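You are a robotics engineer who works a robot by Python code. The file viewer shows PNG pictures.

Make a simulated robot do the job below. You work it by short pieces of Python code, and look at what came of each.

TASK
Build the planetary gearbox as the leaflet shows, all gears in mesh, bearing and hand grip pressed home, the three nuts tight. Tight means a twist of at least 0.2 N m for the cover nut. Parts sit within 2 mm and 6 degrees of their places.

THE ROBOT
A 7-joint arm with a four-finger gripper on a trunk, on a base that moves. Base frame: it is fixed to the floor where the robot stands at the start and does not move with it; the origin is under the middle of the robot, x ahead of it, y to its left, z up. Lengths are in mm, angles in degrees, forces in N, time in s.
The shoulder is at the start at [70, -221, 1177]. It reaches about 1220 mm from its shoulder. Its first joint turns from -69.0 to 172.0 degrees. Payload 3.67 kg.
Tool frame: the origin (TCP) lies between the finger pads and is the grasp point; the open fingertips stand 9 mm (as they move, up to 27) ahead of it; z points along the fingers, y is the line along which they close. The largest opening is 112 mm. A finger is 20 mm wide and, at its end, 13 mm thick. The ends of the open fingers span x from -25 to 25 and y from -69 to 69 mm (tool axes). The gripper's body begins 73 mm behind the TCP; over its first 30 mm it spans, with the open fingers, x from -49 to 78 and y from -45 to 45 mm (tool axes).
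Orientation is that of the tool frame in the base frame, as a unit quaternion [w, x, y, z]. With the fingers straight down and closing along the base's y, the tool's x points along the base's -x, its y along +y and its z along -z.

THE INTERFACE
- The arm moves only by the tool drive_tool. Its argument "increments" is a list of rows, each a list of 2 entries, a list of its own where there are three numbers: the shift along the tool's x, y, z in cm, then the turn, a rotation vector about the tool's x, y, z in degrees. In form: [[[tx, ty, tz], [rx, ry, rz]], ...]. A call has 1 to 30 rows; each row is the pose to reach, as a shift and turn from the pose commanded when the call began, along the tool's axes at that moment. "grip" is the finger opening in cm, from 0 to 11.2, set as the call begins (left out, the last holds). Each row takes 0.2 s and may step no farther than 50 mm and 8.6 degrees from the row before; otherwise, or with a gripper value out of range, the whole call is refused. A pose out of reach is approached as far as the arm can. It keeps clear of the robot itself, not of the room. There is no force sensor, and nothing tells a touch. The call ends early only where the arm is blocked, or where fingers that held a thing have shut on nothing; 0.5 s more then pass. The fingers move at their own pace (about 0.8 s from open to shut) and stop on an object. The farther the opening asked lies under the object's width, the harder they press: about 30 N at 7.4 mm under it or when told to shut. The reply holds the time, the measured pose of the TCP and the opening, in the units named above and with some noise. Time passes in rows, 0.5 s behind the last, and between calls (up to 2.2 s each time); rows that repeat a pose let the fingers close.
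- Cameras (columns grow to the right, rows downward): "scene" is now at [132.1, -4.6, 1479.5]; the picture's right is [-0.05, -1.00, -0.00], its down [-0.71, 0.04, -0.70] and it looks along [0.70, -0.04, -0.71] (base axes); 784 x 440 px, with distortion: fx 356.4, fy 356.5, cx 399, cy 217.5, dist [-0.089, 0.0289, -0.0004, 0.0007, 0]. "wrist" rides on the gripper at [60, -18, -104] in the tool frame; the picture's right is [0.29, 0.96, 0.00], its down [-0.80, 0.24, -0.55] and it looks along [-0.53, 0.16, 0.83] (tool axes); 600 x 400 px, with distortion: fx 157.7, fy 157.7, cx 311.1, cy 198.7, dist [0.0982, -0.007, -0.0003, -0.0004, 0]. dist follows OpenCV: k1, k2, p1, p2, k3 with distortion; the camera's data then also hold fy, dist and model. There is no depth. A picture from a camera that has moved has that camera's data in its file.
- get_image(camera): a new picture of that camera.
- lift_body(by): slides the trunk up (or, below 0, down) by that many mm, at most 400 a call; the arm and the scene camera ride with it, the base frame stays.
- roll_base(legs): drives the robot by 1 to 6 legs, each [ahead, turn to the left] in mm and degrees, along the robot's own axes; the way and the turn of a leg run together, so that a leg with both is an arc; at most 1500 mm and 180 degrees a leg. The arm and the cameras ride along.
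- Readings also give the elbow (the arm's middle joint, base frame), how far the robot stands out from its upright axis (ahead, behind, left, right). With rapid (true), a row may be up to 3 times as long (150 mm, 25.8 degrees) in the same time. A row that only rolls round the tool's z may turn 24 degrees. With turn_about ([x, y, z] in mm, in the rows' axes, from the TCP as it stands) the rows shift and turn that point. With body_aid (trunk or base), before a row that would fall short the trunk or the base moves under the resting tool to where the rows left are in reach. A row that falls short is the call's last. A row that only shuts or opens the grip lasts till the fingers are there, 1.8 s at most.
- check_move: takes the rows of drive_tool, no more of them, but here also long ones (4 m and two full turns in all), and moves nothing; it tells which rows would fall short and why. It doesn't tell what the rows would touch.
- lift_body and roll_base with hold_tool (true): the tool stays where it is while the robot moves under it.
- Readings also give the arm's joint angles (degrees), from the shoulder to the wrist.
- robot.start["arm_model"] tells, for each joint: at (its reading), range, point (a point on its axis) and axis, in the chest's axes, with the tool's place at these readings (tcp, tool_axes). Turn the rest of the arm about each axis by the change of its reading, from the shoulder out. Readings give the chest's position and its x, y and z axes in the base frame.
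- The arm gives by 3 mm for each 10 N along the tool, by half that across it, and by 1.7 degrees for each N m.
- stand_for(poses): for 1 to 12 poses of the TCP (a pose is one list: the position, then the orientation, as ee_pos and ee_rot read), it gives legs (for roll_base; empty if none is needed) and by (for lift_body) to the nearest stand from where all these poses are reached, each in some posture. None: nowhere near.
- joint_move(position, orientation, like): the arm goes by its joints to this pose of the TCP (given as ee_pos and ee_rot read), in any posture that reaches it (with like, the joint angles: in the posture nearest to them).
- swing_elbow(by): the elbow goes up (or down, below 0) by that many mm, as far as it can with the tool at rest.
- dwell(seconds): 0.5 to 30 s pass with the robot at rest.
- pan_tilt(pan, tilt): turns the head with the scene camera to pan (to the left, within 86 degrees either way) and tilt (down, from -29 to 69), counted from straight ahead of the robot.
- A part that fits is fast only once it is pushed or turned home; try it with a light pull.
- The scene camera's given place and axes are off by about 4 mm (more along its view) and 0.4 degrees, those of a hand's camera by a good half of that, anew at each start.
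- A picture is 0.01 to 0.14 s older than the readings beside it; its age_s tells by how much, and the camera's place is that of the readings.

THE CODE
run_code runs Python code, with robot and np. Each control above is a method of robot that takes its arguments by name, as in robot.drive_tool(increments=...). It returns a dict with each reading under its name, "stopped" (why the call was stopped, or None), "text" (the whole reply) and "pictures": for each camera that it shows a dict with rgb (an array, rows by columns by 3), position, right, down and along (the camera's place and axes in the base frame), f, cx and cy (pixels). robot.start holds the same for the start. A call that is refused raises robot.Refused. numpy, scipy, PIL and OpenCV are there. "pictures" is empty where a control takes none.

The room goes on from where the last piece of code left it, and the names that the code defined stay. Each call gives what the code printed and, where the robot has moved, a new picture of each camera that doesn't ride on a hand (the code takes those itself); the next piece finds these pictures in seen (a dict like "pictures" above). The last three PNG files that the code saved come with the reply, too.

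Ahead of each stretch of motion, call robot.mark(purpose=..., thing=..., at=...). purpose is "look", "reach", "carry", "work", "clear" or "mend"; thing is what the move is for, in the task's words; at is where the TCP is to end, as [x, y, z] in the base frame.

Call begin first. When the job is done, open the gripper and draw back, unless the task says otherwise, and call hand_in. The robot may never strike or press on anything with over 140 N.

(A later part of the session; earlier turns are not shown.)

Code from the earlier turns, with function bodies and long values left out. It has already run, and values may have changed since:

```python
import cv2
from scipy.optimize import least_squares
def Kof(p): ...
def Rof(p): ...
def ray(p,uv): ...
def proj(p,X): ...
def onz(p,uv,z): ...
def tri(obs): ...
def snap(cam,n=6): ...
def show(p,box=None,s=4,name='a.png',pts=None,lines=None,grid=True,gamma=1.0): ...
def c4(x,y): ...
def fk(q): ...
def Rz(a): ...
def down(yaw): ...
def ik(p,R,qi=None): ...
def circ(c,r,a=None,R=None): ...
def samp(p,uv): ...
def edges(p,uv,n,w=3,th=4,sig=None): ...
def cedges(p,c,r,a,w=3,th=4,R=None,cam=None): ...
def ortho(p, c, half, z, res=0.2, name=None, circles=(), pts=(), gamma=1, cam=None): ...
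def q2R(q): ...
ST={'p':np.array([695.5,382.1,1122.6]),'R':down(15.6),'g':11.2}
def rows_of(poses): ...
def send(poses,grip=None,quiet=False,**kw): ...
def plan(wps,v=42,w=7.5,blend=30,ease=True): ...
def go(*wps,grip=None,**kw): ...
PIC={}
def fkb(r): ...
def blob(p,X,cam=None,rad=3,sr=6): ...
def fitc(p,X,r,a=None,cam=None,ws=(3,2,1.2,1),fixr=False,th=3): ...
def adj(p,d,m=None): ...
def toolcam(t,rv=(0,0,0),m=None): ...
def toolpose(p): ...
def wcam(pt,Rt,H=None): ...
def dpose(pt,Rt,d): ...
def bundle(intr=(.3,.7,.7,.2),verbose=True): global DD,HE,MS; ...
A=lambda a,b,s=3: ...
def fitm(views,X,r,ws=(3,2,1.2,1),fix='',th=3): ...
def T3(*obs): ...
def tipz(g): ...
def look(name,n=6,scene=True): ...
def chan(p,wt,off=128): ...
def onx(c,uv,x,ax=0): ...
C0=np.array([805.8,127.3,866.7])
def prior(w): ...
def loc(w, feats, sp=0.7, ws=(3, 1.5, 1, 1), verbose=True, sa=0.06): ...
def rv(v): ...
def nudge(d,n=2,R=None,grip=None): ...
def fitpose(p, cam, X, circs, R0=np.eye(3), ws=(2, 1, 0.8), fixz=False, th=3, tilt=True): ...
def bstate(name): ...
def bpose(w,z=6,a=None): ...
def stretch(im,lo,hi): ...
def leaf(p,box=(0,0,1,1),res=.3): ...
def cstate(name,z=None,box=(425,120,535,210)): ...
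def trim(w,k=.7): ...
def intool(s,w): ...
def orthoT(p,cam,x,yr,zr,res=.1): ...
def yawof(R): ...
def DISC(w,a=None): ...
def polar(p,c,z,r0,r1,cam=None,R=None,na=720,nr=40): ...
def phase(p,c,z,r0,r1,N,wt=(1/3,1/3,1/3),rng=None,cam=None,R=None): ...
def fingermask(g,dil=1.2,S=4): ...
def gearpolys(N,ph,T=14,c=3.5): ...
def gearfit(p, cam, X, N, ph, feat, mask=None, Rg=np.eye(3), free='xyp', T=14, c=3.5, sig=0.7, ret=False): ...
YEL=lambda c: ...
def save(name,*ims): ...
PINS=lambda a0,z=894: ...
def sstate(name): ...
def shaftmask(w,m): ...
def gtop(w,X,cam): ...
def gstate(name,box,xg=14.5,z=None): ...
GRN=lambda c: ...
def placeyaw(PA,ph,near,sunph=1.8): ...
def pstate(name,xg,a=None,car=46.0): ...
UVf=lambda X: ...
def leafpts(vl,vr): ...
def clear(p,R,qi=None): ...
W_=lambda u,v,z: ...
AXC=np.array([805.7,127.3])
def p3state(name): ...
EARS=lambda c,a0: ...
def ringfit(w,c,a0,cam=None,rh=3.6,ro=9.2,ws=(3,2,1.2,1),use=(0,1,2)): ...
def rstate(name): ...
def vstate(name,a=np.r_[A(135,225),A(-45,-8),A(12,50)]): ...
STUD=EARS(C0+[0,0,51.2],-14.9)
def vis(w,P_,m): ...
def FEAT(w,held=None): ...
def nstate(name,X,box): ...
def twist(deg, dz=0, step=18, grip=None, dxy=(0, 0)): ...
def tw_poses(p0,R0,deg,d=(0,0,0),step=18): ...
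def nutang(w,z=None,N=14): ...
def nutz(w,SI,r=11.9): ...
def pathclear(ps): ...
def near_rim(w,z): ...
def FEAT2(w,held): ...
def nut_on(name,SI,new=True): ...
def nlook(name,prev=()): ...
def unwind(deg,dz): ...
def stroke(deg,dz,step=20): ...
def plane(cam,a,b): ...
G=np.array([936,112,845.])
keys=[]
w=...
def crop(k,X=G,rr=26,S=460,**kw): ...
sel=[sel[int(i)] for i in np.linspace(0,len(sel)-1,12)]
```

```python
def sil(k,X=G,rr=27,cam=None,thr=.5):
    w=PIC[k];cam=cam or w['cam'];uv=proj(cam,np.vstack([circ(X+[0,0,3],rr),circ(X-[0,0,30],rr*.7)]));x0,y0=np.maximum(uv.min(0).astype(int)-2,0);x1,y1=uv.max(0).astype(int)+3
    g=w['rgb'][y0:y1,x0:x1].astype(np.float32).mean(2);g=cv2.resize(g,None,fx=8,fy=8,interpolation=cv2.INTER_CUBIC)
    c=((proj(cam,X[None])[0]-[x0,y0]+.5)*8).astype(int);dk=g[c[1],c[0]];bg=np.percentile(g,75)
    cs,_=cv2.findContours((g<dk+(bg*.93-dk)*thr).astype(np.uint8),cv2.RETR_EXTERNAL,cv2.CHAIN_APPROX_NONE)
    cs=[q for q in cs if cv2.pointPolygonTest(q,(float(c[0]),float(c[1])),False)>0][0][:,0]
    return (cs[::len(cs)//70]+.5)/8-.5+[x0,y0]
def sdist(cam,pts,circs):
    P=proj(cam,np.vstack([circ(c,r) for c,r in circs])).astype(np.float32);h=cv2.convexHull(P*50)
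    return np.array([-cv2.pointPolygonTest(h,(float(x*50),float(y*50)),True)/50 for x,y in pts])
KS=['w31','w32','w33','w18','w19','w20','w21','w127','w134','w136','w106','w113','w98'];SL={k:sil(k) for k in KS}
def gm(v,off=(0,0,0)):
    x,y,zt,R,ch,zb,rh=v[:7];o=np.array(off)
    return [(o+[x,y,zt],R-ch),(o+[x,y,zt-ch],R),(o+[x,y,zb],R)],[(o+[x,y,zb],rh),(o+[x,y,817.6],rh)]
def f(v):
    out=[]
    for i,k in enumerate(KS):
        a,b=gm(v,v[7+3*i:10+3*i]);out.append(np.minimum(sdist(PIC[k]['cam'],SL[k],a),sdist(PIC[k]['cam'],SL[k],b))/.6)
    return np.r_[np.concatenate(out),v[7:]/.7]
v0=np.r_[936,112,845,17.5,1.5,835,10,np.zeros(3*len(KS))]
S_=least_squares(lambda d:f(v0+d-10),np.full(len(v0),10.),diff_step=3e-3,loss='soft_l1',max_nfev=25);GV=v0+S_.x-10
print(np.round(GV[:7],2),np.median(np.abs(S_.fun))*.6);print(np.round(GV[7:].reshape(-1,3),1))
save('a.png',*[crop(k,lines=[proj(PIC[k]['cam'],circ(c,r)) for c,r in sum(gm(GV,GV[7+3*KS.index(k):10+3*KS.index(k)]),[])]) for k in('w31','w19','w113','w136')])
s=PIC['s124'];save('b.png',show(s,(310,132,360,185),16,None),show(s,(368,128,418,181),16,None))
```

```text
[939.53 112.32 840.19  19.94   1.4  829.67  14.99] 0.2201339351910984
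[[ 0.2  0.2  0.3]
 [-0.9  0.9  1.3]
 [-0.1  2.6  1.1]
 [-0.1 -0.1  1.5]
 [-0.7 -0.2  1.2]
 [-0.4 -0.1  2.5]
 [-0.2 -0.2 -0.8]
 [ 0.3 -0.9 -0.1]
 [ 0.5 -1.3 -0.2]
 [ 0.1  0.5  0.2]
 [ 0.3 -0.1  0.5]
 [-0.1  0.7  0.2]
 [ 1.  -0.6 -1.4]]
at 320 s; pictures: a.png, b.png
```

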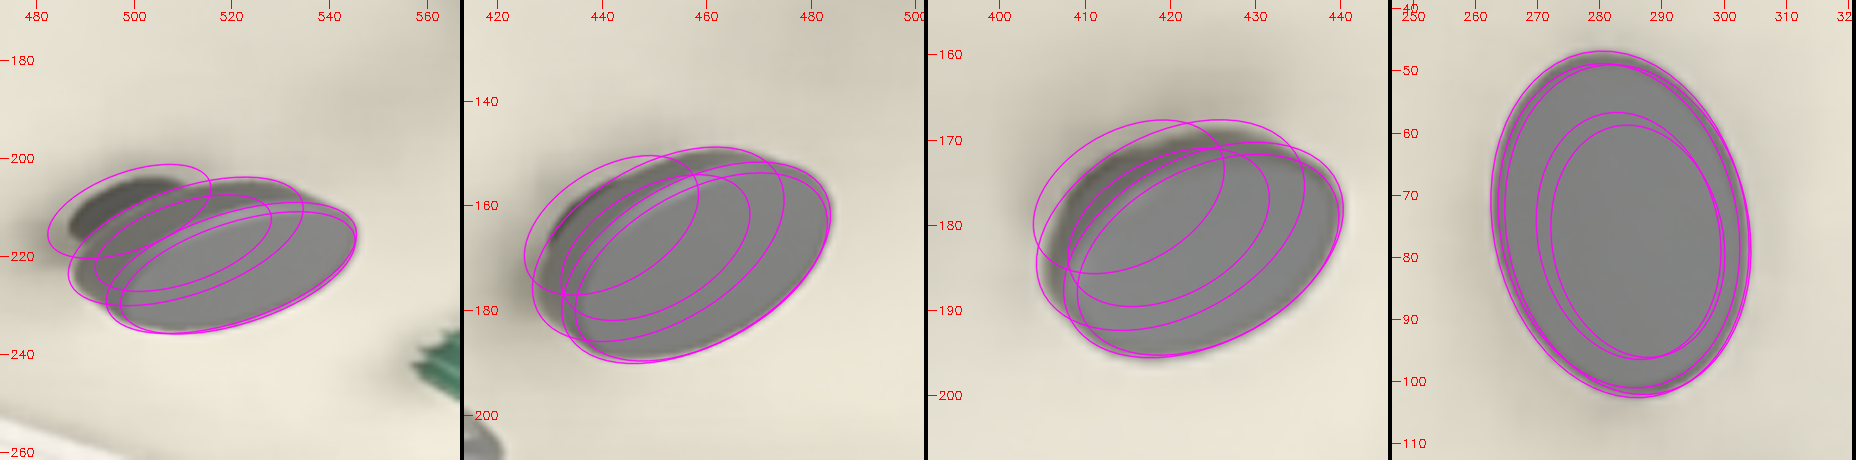

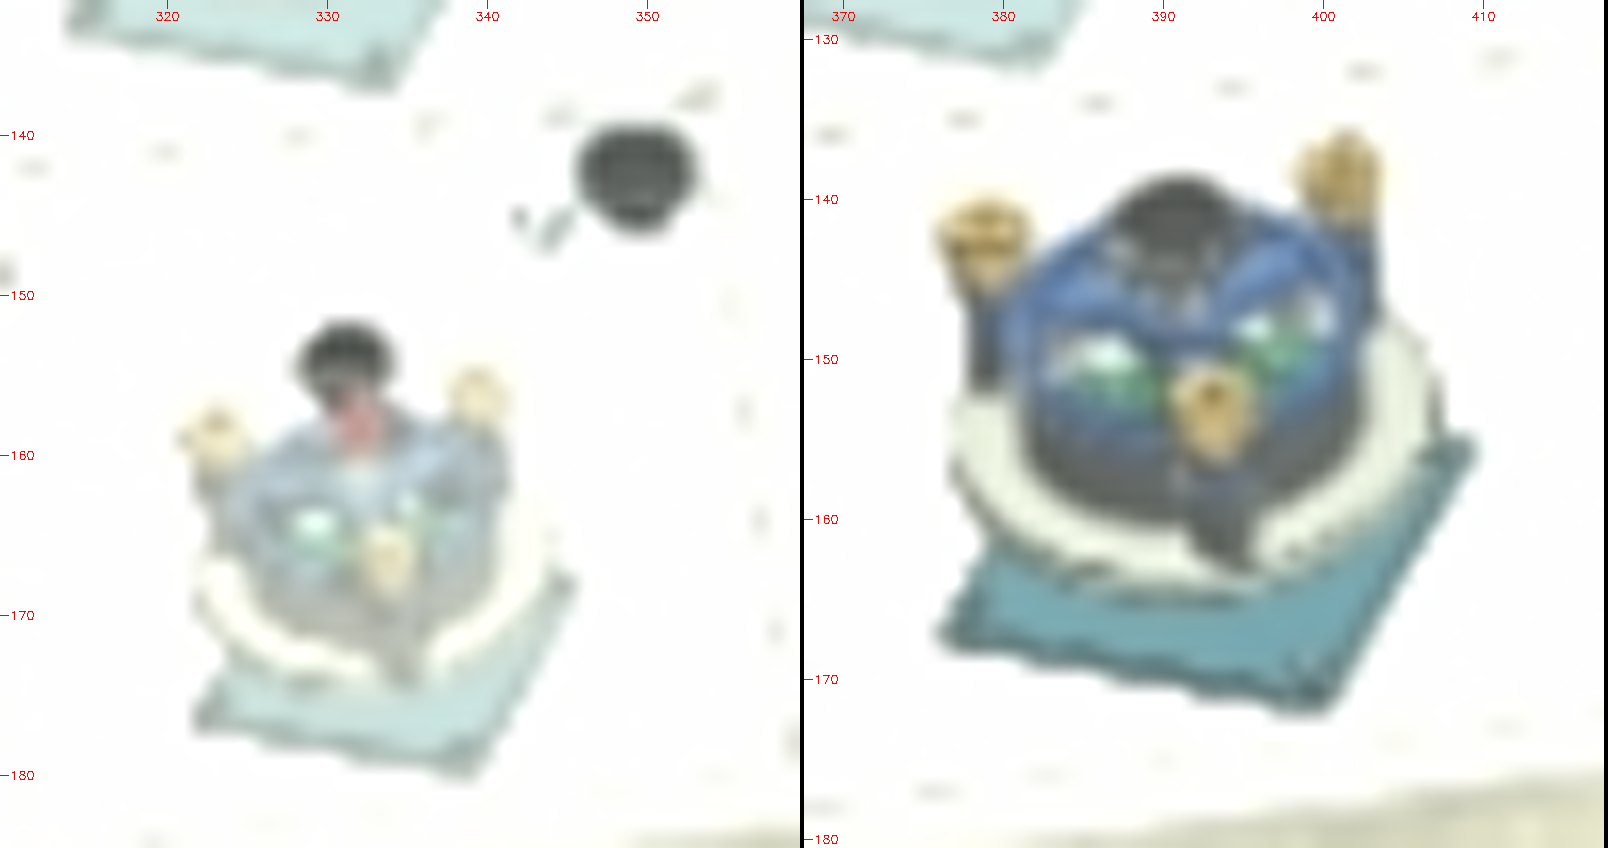

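```python
def sil2(k,**kw):
    pts=sil(k,thr=.22,**kw);t=np.roll(pts,-1,0)-np.roll(pts,1,0);n=np.c_[t[:,1],-t[:,0]];n/=np.linalg.norm(n,axis=1)[:,None]
    e,ok,g=edges(PIC[k],pts,n,1.0,3);return e[ok]
SL={k:sil2(k) for k in KS}
v0=np.r_[939,112,841,19.5,1.5,831,11,np.zeros(3*len(KS))]
S_=least_squares(lambda d:f(v0+d-10),np.full(len(v0),10.),diff_step=3e-3,loss='soft_l1',max_nfev=25);GV=v0+S_.x-10
print(np.round(GV[:7],2),np.median(np.abs(S_.fun))*.6);print(np.round(GV[7:].reshape(-1,3),1).tolist())
save('a.png',*[crop(k,lines=[proj(PIC[k]['cam'],circ(c,r)) for c,r in sum(gm(GV,GV[7+3*KS.index(k):10+3*KS.index(k)]),[])]) for k in('w31','w19','w113','w136')])
G=GV[:3].copy();print(UVf(G),np.linalg.norm(G[:2]-C0[:2]),np.linalg.norm(G[:2]-STUD[0][:2]))
for yw in(-19,0,15,60,105): print(yw,clear(np.r_[G[:2],850],down(yw)))
print([round(tipz(g)+2.5,1) for g in(38,45,52,56,60)],AXC)
```

```text
[939.36 111.98 841.29  19.82   2.1  831.03  11.06] 0.10344084645713293
[[0.2, -0.1, 0.2], [-0.8, 0.2, 1.3], [-0.1, 1.6, 1.5], [-0.3, 0.7, 1.0], [-0.8, 0.1, 1.0], [-0.5, 0.2, 2.4], [-0.3, -0.1, -0.4], [0.4, -0.9, -0.0], [0.5, -1.1, -0.0], [0.2, 0.7, 0.5], [0.7, -0.5, 0.3], [0.5, 0.1, -0.2], [-0.0, -1.0, -0.2]]
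[ 936.1 -136.6  841.3] 134.4402194000113 77.22584873907638
-19 {'body': np.float64(57.0), 'fing': np.float64(21.7), 'neck': np.float64(102.4), 'fore': np.float64(143.9), 'q': array([128.,  38.,  53., 113., -66., -70.,  96.]), 'elbow': array([ 805., -325., 1223.])}
0 {'body': np.float64(62.8), 'fing': np.float64(31.4), 'neck': np.float64(107.5), 'fore': np.float64(143.9), 'q': array([127.,  38.,  55., 113., -67., -71.,  77.]), 'elbow': array([ 807., -328., 1216.])}
15 {'body': np.float64(71.3), 'fing': np.float64(41.9), 'neck': np.float64(114.4), 'fore': np.float64(143.9), 'q': array([127.,  38.,  55., 113., -67., -71.,  63.]), 'elbow': array([ 808., -329., 1214.])}
60 {'body': np.float64(56.4), 'fing': np.float64(18.2), 'neck': np.float64(101.7), 'fore': np.float64(143.8), 'q': array([127.,  39.,  55., 113., -67., -71.,  18.]), 'elbow': array([ 808., -329., 1213.])}
105 {'body': np.float64(74.7), 'fing': np.float64(24.0), 'neck': np.float64(114.4), 'fore': np.float64(143.8), 'q': array([127.,  39.,  55., 113., -67., -71., -27.]), 'elbow': array([ 808., -329., 1213.])}
[np.float64(28.9), np.float64(28.3), np.float64(27.5), np.float64(27.0), np.float64(26.4)] [805.7 127.3]
at 320 s; pictures: a.png
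```

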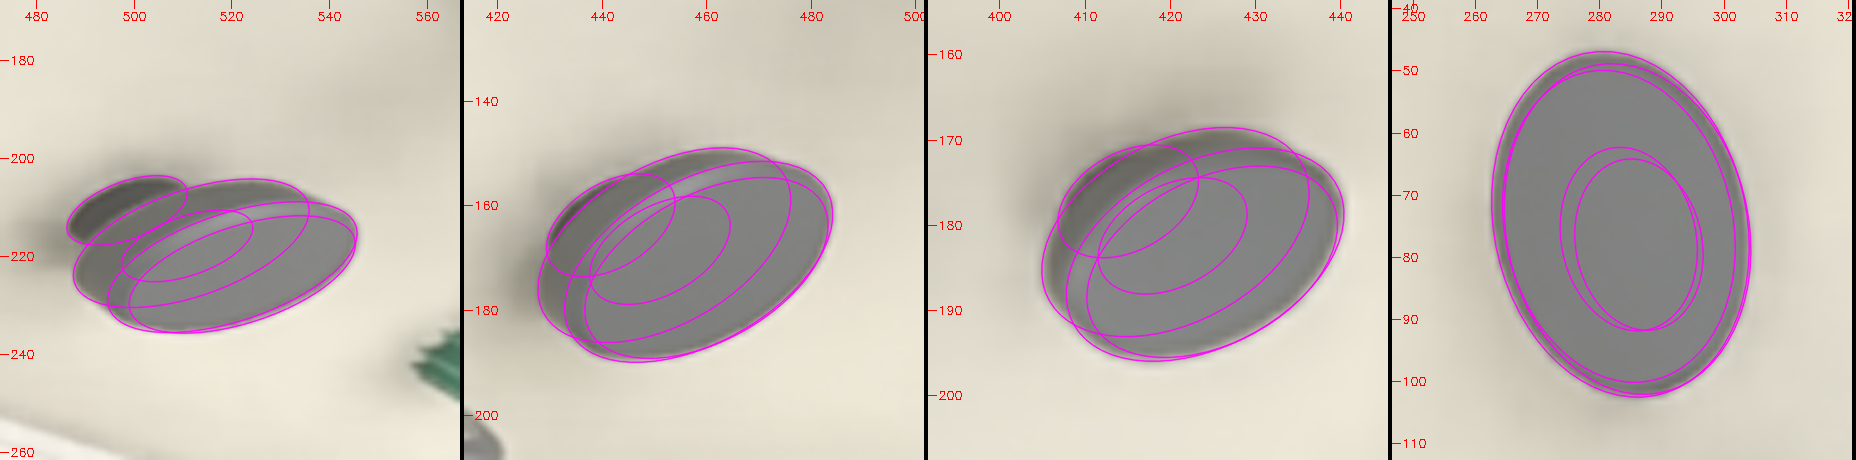

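```python
G=np.array([939.4,112.0,841.5])
p0=ST['p'].copy();R0=ST['R'].copy()
robot.mark(purpose='clear',thing='cover nut',at=[p0[0],p0[1],964])
r=send([(p0,R0),(p0+[0,0,5],R0),(p0+[0,0,15],R0),(p0+[0,0,26],R0)],grip=56)
w,s=nlook('139',['138']);print(nutz(w,0))
save('c.png',show(w,(220,0,480,230),4.5,None),show(s,(320,150,450,285),5,None))
R_=down(25)
ps=plan([(np.r_[G[:2]+[-2,0],966],R_),(np.r_[G[:2],886],R_)],blend=22)
c=pathclear(ps);print(c,len(ps));assert min(c.values())>20
print([np.round(p).tolist() for p,R in ps])
robot.mark(purpose='reach',thing='hand grip',at=[G[0],G[1],853])
r=send(ps)
def gstate(name,X,new=True):
    w,s=look(name) if new else (PIC['w'+name],PIC['s'+name]);w['tp']=prior(w);w['cam']=wcam(*w['tp']);yw=yawof(w['tp'][1])
    m=fingermask(w['r']['finger_gap'],dil=2)>0;o=w['cam']['position'];a=A(0,360);n=circ([0,0,0],1,a);X=np.array(X,float)
    for ww in(4,2.5,1.5,1):
        E=[]
        for dz,sg in((-2.1,1),(-10.3,-1)):
            c=X+[0,0,dz];P_=circ(c,19.85,a);ok=vis(w,P_,m)&(sg*((o-P_)*n).sum(1)<0)
            if ok.sum()>1:E.append((dz,)+cedges(w,c,19.85,a[ok],ww,3,cam=w['cam']))
        S=least_squares(lambda v:np.concatenate([((proj(w['cam'],circ([v[0],v[1],X[2]+dz],19.85,aa))-e)*nn).sum(1) for dz,aa,e,nn in E]),X[:2],loss='cauchy',f_scale=ww*.25);X[:2]=S.x
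    t=w['tp'][1].T@(X-w['tp'][0]);print('grip',np.round(X,2),'tool',np.round(t,2),'res',np.round(np.median(np.abs(S.fun)),2),len(S.fun))
    save('a.png',show(w,(265,130,365,230),9,None,pts=np.vstack([proj(w['cam'],circ(X+[0,0,dz],19.85,aa)) for dz,aa,e,nn in E])),show(s,(330,120,450,260),6,None))
    return w,s,t
w,s,t=gstate('140',G)
save('b.png',show(w,None,3,None))
```

```text
t 321.6 cmd [862.5 112.8 964.1] err [-0.7  0.   2.2] [-0.09  0.13 -0.21] gap 56.1 q [164  10  21 118 -19 -51  65] chest z 977.9
ee [861.8 112.8 966.3] fk [862.7 114.1 966.6] fromcam [861.1 113.2 965.6] roterr [-0.05  0.12 -0.15]
loc [861.77 112.71 965.3 ] d [ 0.3  -0.31 -0.64  0.   -0.02 -0.04] res 0.18 185
cmd err [-0.75 -0.04  1.21]
(np.float64(922.25), array([ 0.  , 12.01,  0.74, -0.47]))
{'body': 84.0, 'fing': 49.4, 'neck': 128.1, 'fore': 162.4} 10
[[867.0, 113.0, 964.0], [877.0, 113.0, 964.0], [889.0, 112.0, 965.0], [900.0, 112.0, 965.0], [912.0, 112.0, 965.0], [924.0, 112.0, 966.0], [935.0, 112.0, 963.0], [938.0, 112.0, 933.0], [939.0, 112.0, 902.0], [939.0, 112.0, 886.0]]
t 324.0 cmd [939.4 112.  886. ] err [-1.5 -2.9  1.3] [-0.02  0.11 -0.4 ] gap 56.1 q [149  18  26 112 -37 -51  31] chest z 977.5
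ee [937.9 109.1 887.3] fk [938.6 110.5 887.6] fromcam [937.9 108.5 885.9] roterr [-0.08  0.2  -0.4 ]
grip [939.52 111.9  841.5 ] tool [-2.93  2.12 45.08] res 0.1 120
at 324 s; pictures: scene, c.png, a.png, b.png
```

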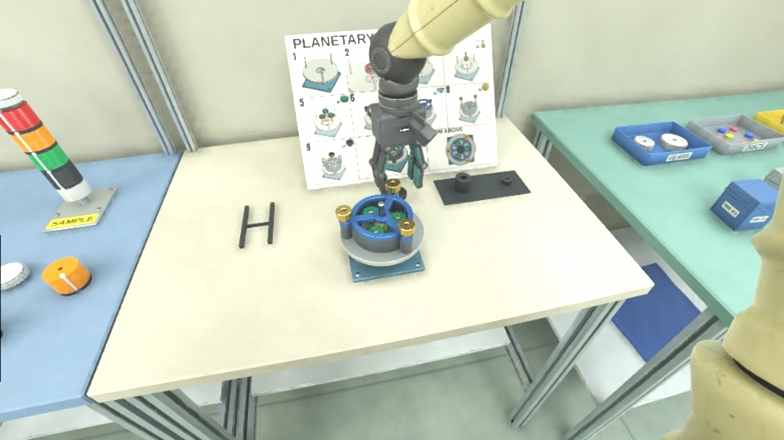

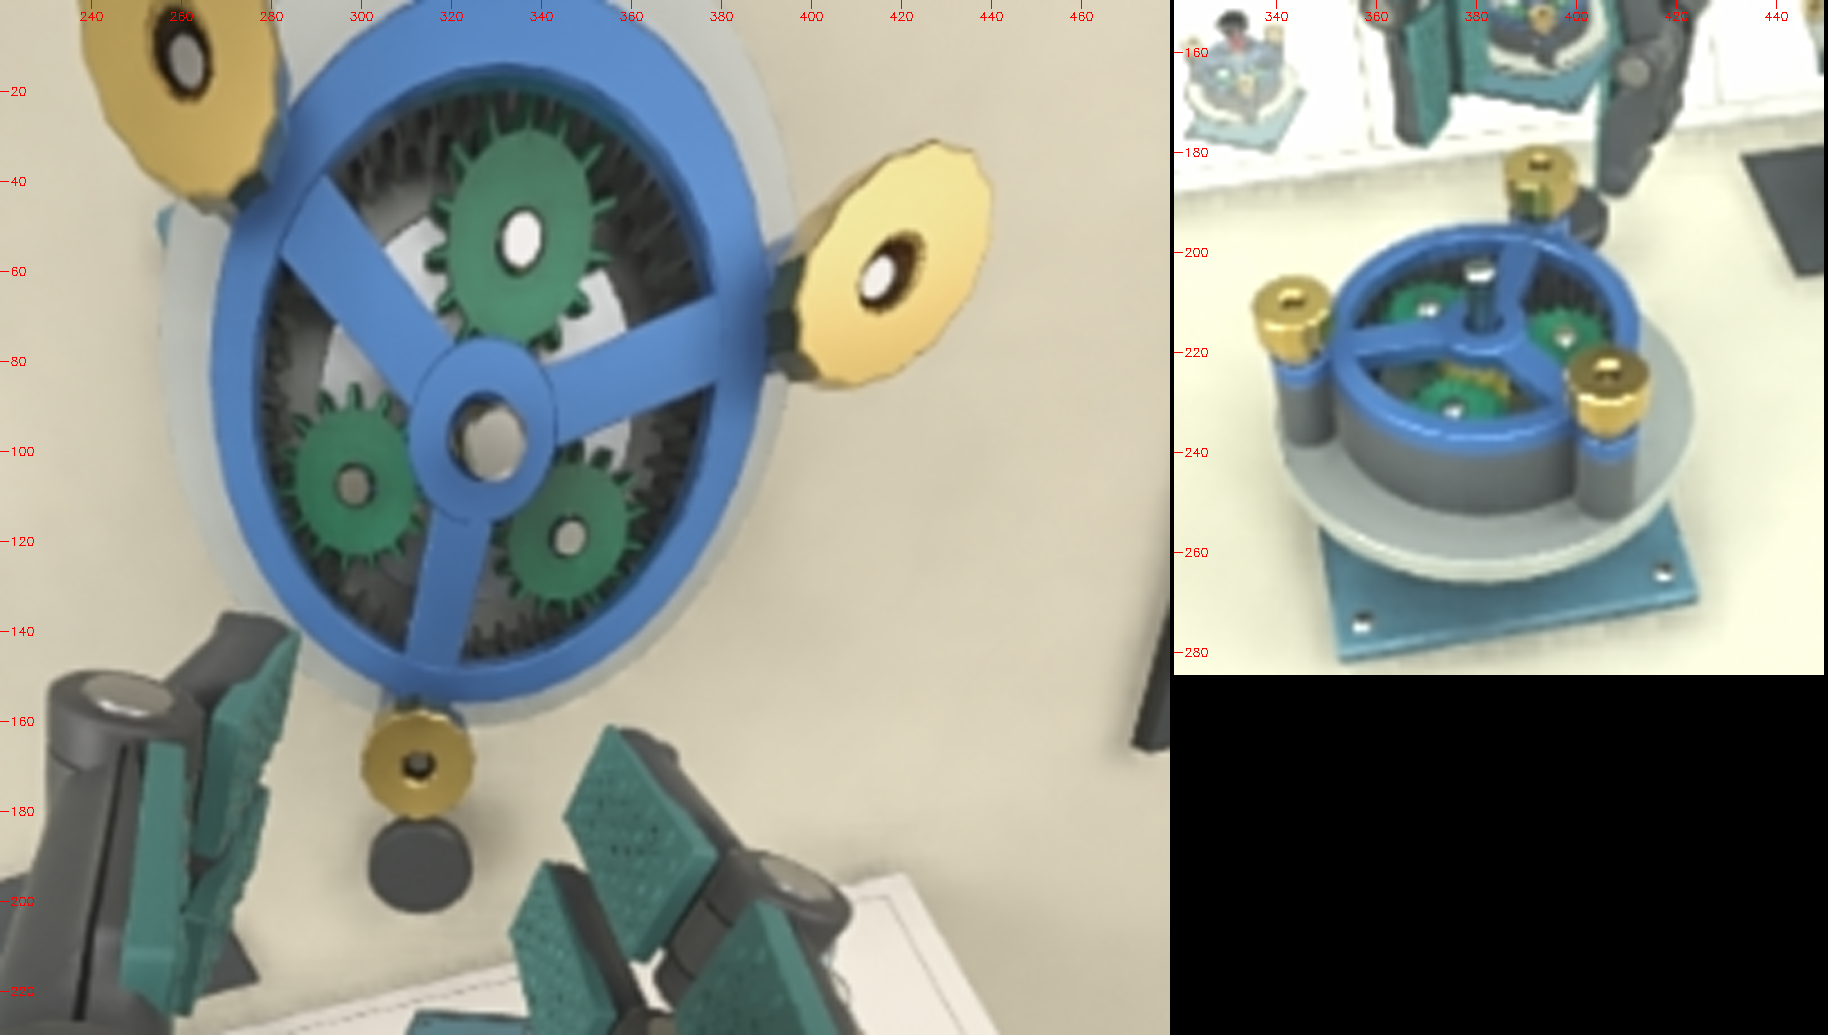

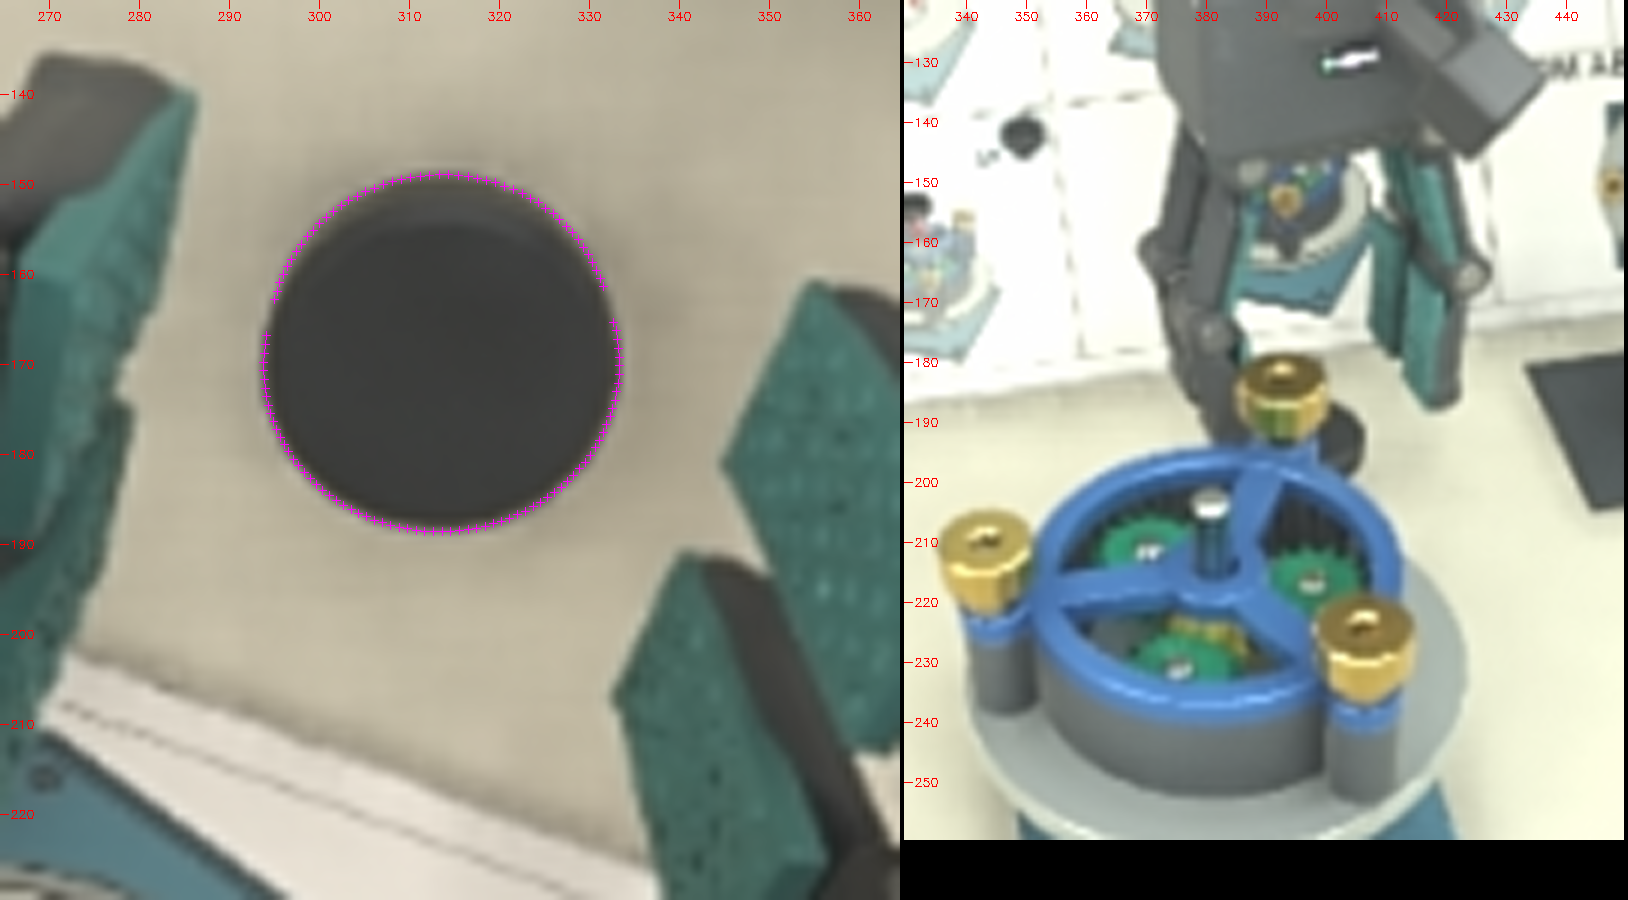

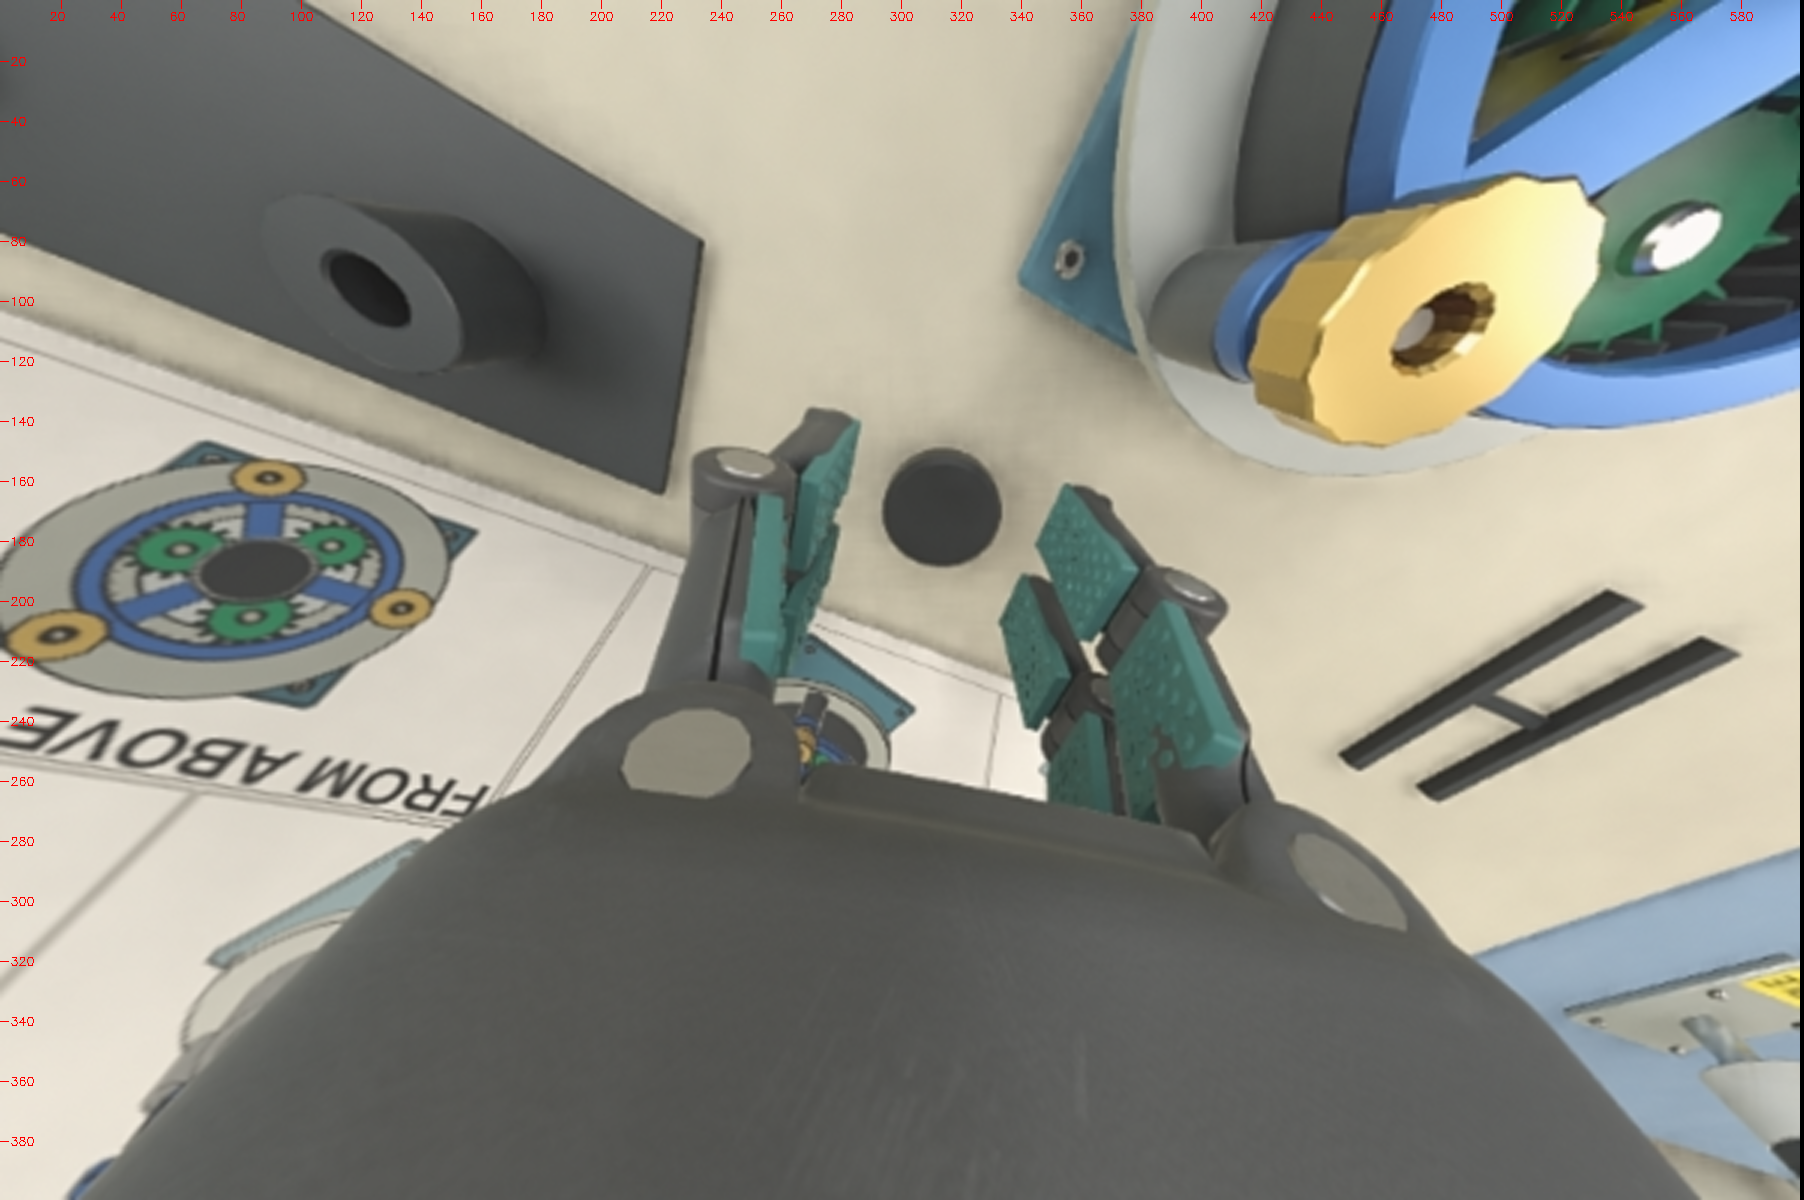

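```python
d=w['tp'][1]@(t-[-.4,0,12.0]);print(d)
r=go((ST['p']+d*[.8,.8,0]+[0,0,-12],None),(ST['p']+d*[.8,.8,1],None),v=11,grip=50)
w,s,t=gstate('141',G)
if np.linalg.norm(t[:2]-[-.4,0])<2.0:
    p1=ST['p']+ST['R']@np.r_[(t[:2]-[-.4,0])*.6,0]
    r=send([(p1,ST['R'])]*3,grip=26)
    w,s,t=gstate('142',G)
save('b.png',show(w,None,3,None))
```

```text
[  1.30570662   2.93835681 -33.08815127]
t 325.4 cmd [940.4 114.4 852.9] err [0.2 0.2 1.4] [-0.27  0.17  0.07] gap 50.0 q [146  17  25 113 -38 -48  32] chest z 977.4
ee [940.6 114.6 854.3] fk [941.9 114.8 855. ] fromcam [940.3 114.1 854.4] roterr [-0.17  0.14  0.12]
grip [939.48 112.63 841.5 ] tool [ 1.56 -1.11 12.84] res 0.17 117
at 325 s; pictures: scene, a.png, b.png
```

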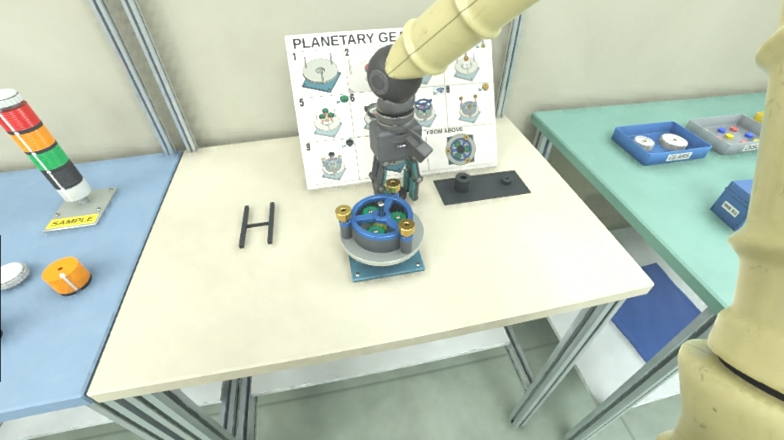

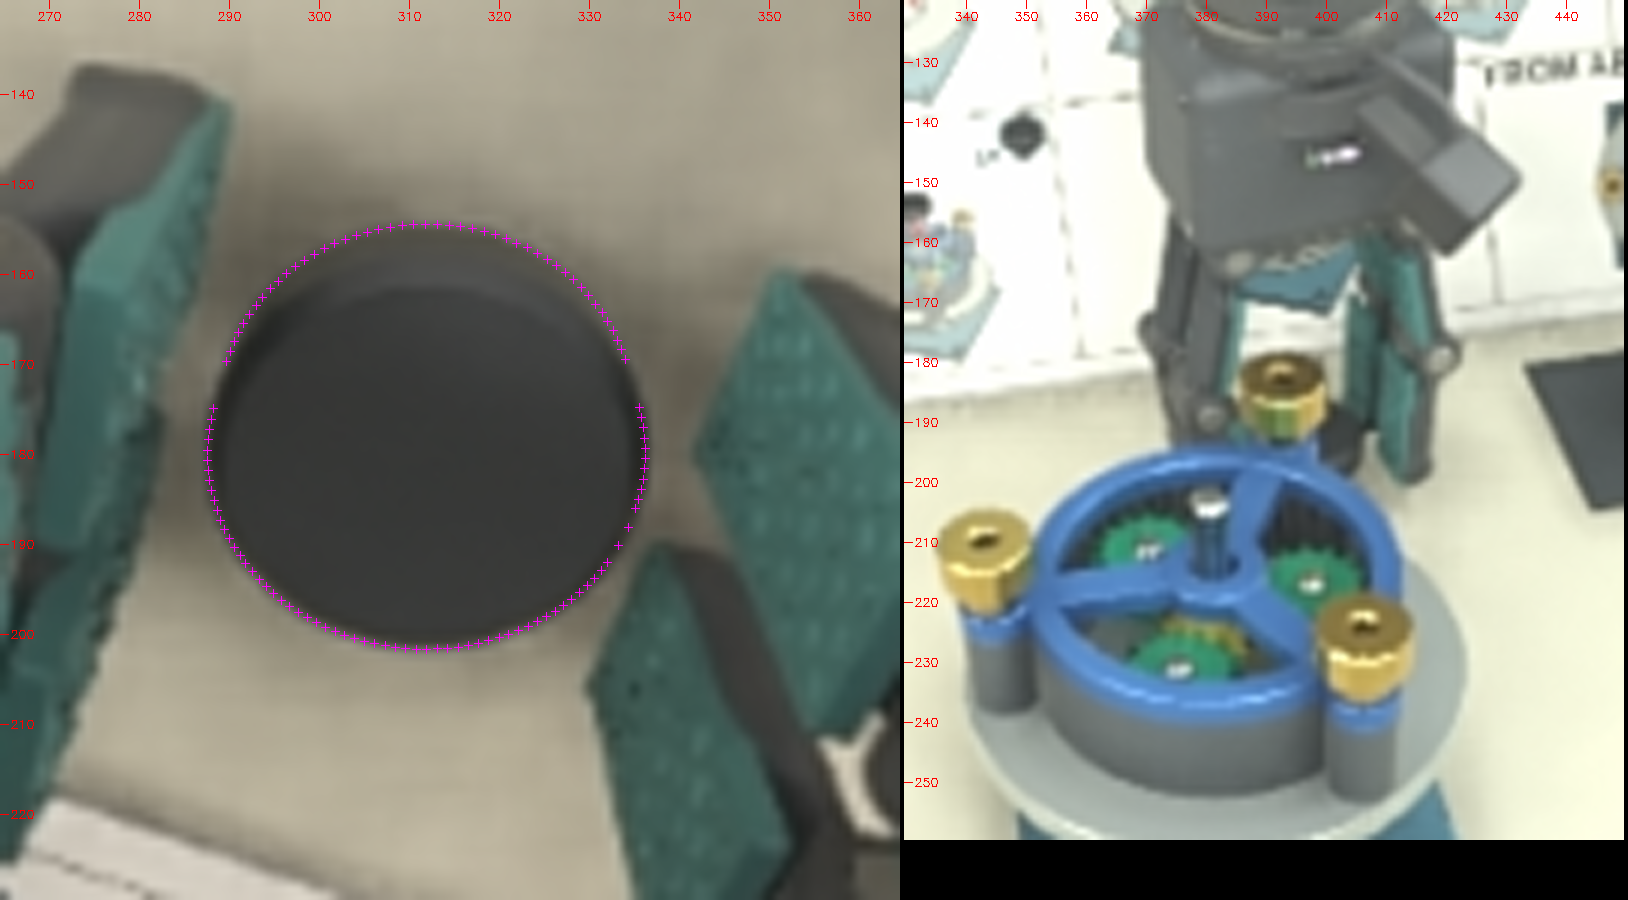

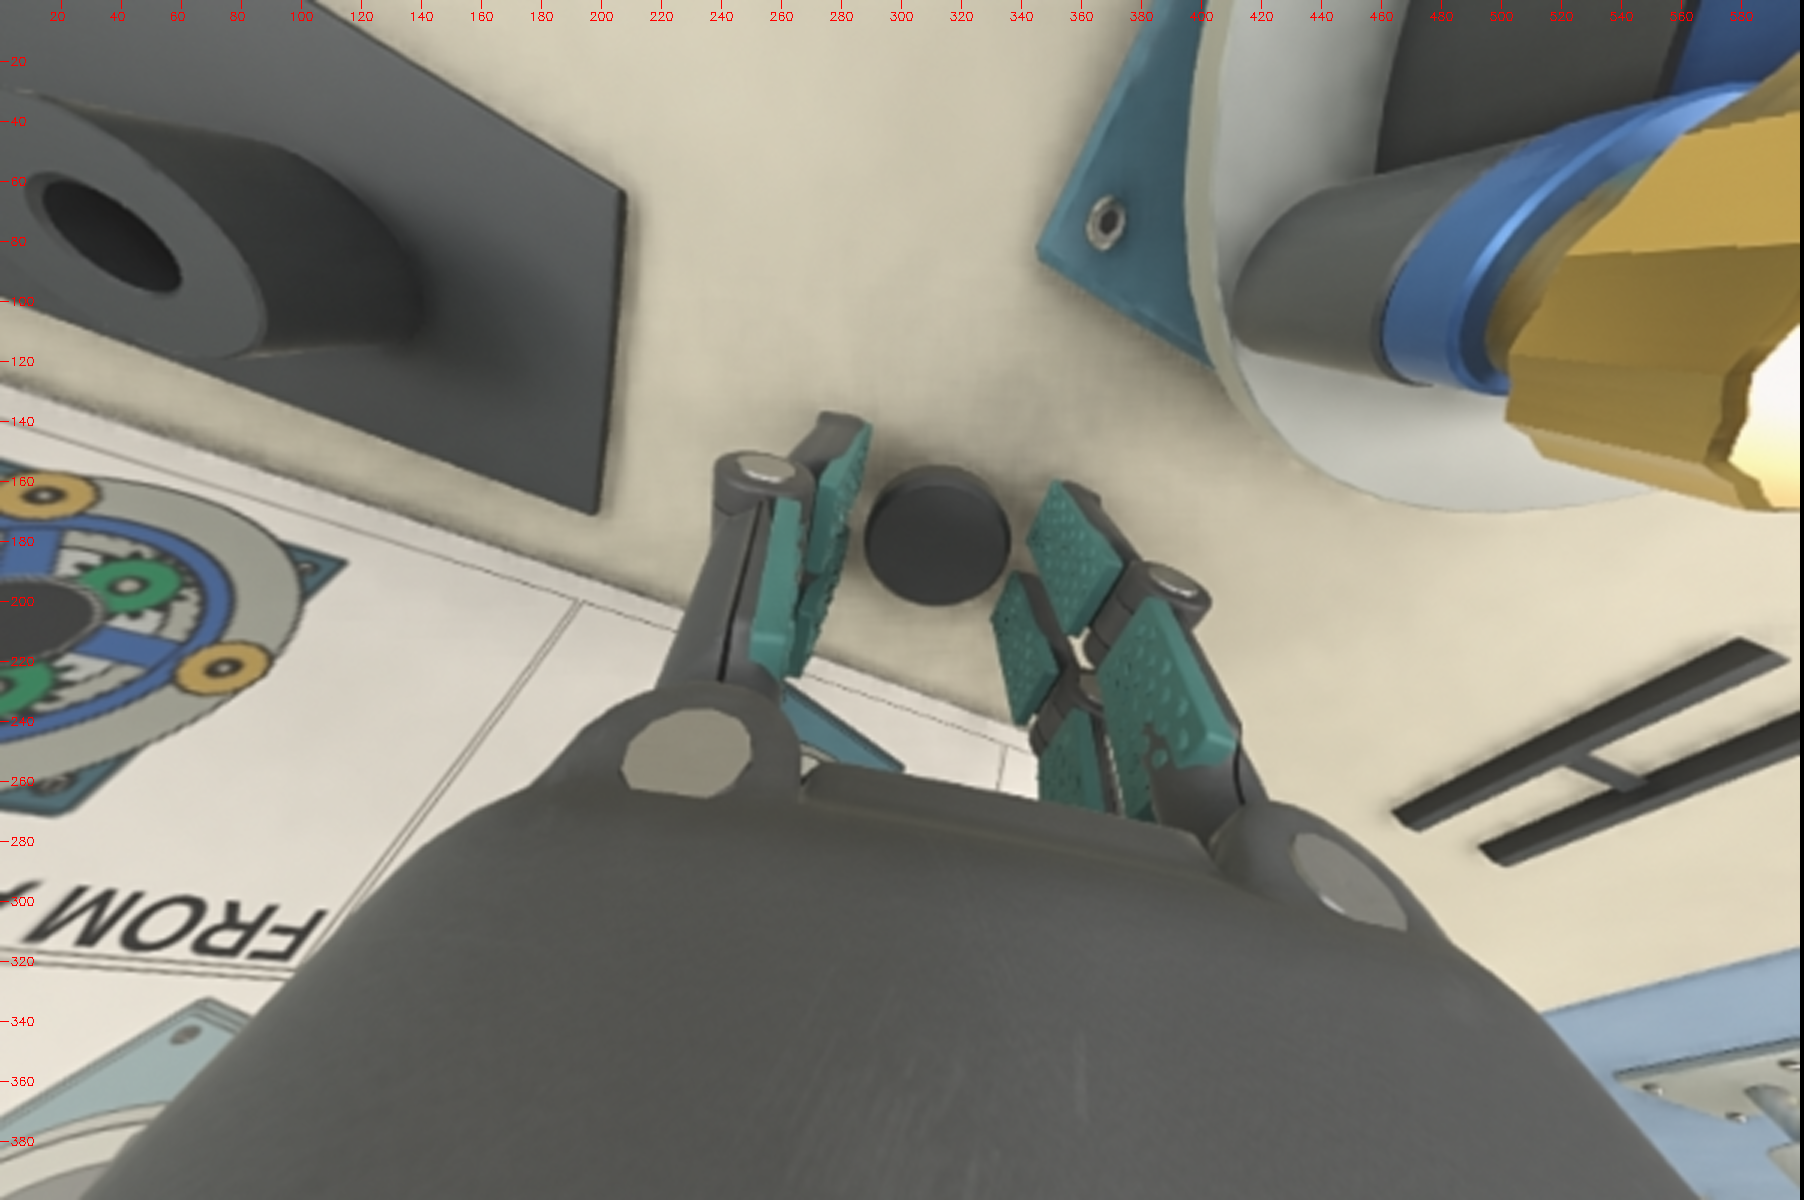

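```python
p1=ST['p']+ST['R']@np.r_[(t[:2]-[-.3,0])*.75,0]
r=send([(p1,ST['R'])],grip=46)
w,s,t=gstate('142',G)
r=send([(p1,ST['R'])]*2,grip=26)
w,s,t=gstate('143',G)
# shaft top from all well located pictures
out=[]
for k in('w121','w125','w128','w134','w137','w138','w139','w119','w120','w116','w118','w129','w133','w135','w97','w93'):
    q=PIC[k];rr=[]
    for z in(924,928):
        h=fitc(q,[805.6,127.2,z],4.7,ws=(2.5,1.5,1));rr.append(np.r_[h[0][:2],h[1],h[2]])
    out.append(rr);print(k,np.round(rr,2).tolist())
out=np.array(out)
for z in np.arange(923,929.1,1):
    P_=out[:,0,:2]+(out[:,1,:2]-out[:,0,:2])*(z-924)/4;m=np.median(P_,0);print(z,np.round(m,2),np.round(np.median(np.linalg.norm(P_-m,axis=1)),2))
```

```text
t 326.0 cmd [939.5 113.  852.9] err [1.6 0.3 2. ] [-0.27  0.17  0.07] gap 46.2 q [146  17  25 113 -38 -48  32] chest z 977.2
ee [941.1 113.3 854.9] fk [940.4 113.1 854. ] fromcam [939.6 112.4 854.8] roterr [-0.18  0.21  0.08]
grip [939.61 111.98 841.5 ] tool [ 0.99 -0.46 13.35] res 0.24 103
t 326.8 cmd [939.5 113.  852.9] err [1.8 0.1 1.8] [-0.16  0.2   0.07] gap 38.9 q [146  17  25 113 -38 -48  32] chest z 977.2
ee [941.3 113.1 854.7] fk [940.5 113.1 854. ] fromcam [939.8 112.2 854.6] roterr [-0.15  0.23  0.08]
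grip [939.62 112.16 841.5 ] tool [ 0.97 -0.05 13.16] res 0.23 73
w121 [[805.86, 128.0, 5.2, 0.21], [803.96, 128.7, 5.06, 0.18]]
w125 [[804.13, 126.65, 4.25, 0.08], [806.14, 128.01, 4.12, 0.09]]
w128 [[804.21, 126.34, 4.24, 0.1], [806.43, 127.99, 4.1, 0.1]]
w134 [[804.11, 126.34, 4.2, 0.08], [806.4, 127.98, 4.06, 0.09]]
w137 [[805.55, 127.52, 4.79, 0.25], [805.46, 126.92, 4.36, 0.24]]
w138 [[806.07, 127.26, 4.74, 0.32], [805.81, 126.71, 4.57, 0.32]]
w139 [[805.81, 127.47, 4.72, 0.18], [805.63, 127.08, 4.59, 0.17]]
w119 [[805.67, 127.7, 5.03, 0.21], [803.64, 128.07, 4.88, 0.21]]
w120 [[805.46, 127.46, 5.02, 0.12], [803.88, 127.46, 4.19, 0.38]]
w116 [[805.71, 127.18, 5.1, 0.11], [803.1, 128.44, 4.91, 0.1]]
w118 [[803.89, 126.35, 4.21, 0.1], [805.6, 128.61, 4.06, 0.1]]
w129 [[804.6, 126.42, 4.12, 0.1], [805.87, 127.92, 3.98, 0.1]]
w133 [[805.23, 126.96, 4.87, 0.2], [805.85, 128.02, 4.0, 0.09]]
w135 [[804.48, 126.57, 4.19, 0.09], [805.79, 128.12, 4.04, 0.08]]
w97 [[805.43, 127.57, 4.64, 0.23], [805.32, 127.81, 4.48, 0.24]]
w93 [[805.0, 127.52, 5.12, 0.1], [804.54, 128.05, 4.94, 0.1]]
923.0 [805.29 127.13] 1.06
924.0 [805.33 127.22] 0.66
925.0 [805.06 127.3 ] 0.51
926.0 [805.19 127.4 ] 0.41
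927.0 [805.47 127.7 ] 0.51
928.0 [805.62 128.  ] 0.87
929.0 [805.67 128.29] 1.31
at 327 s; pictures: scene, a.png
```

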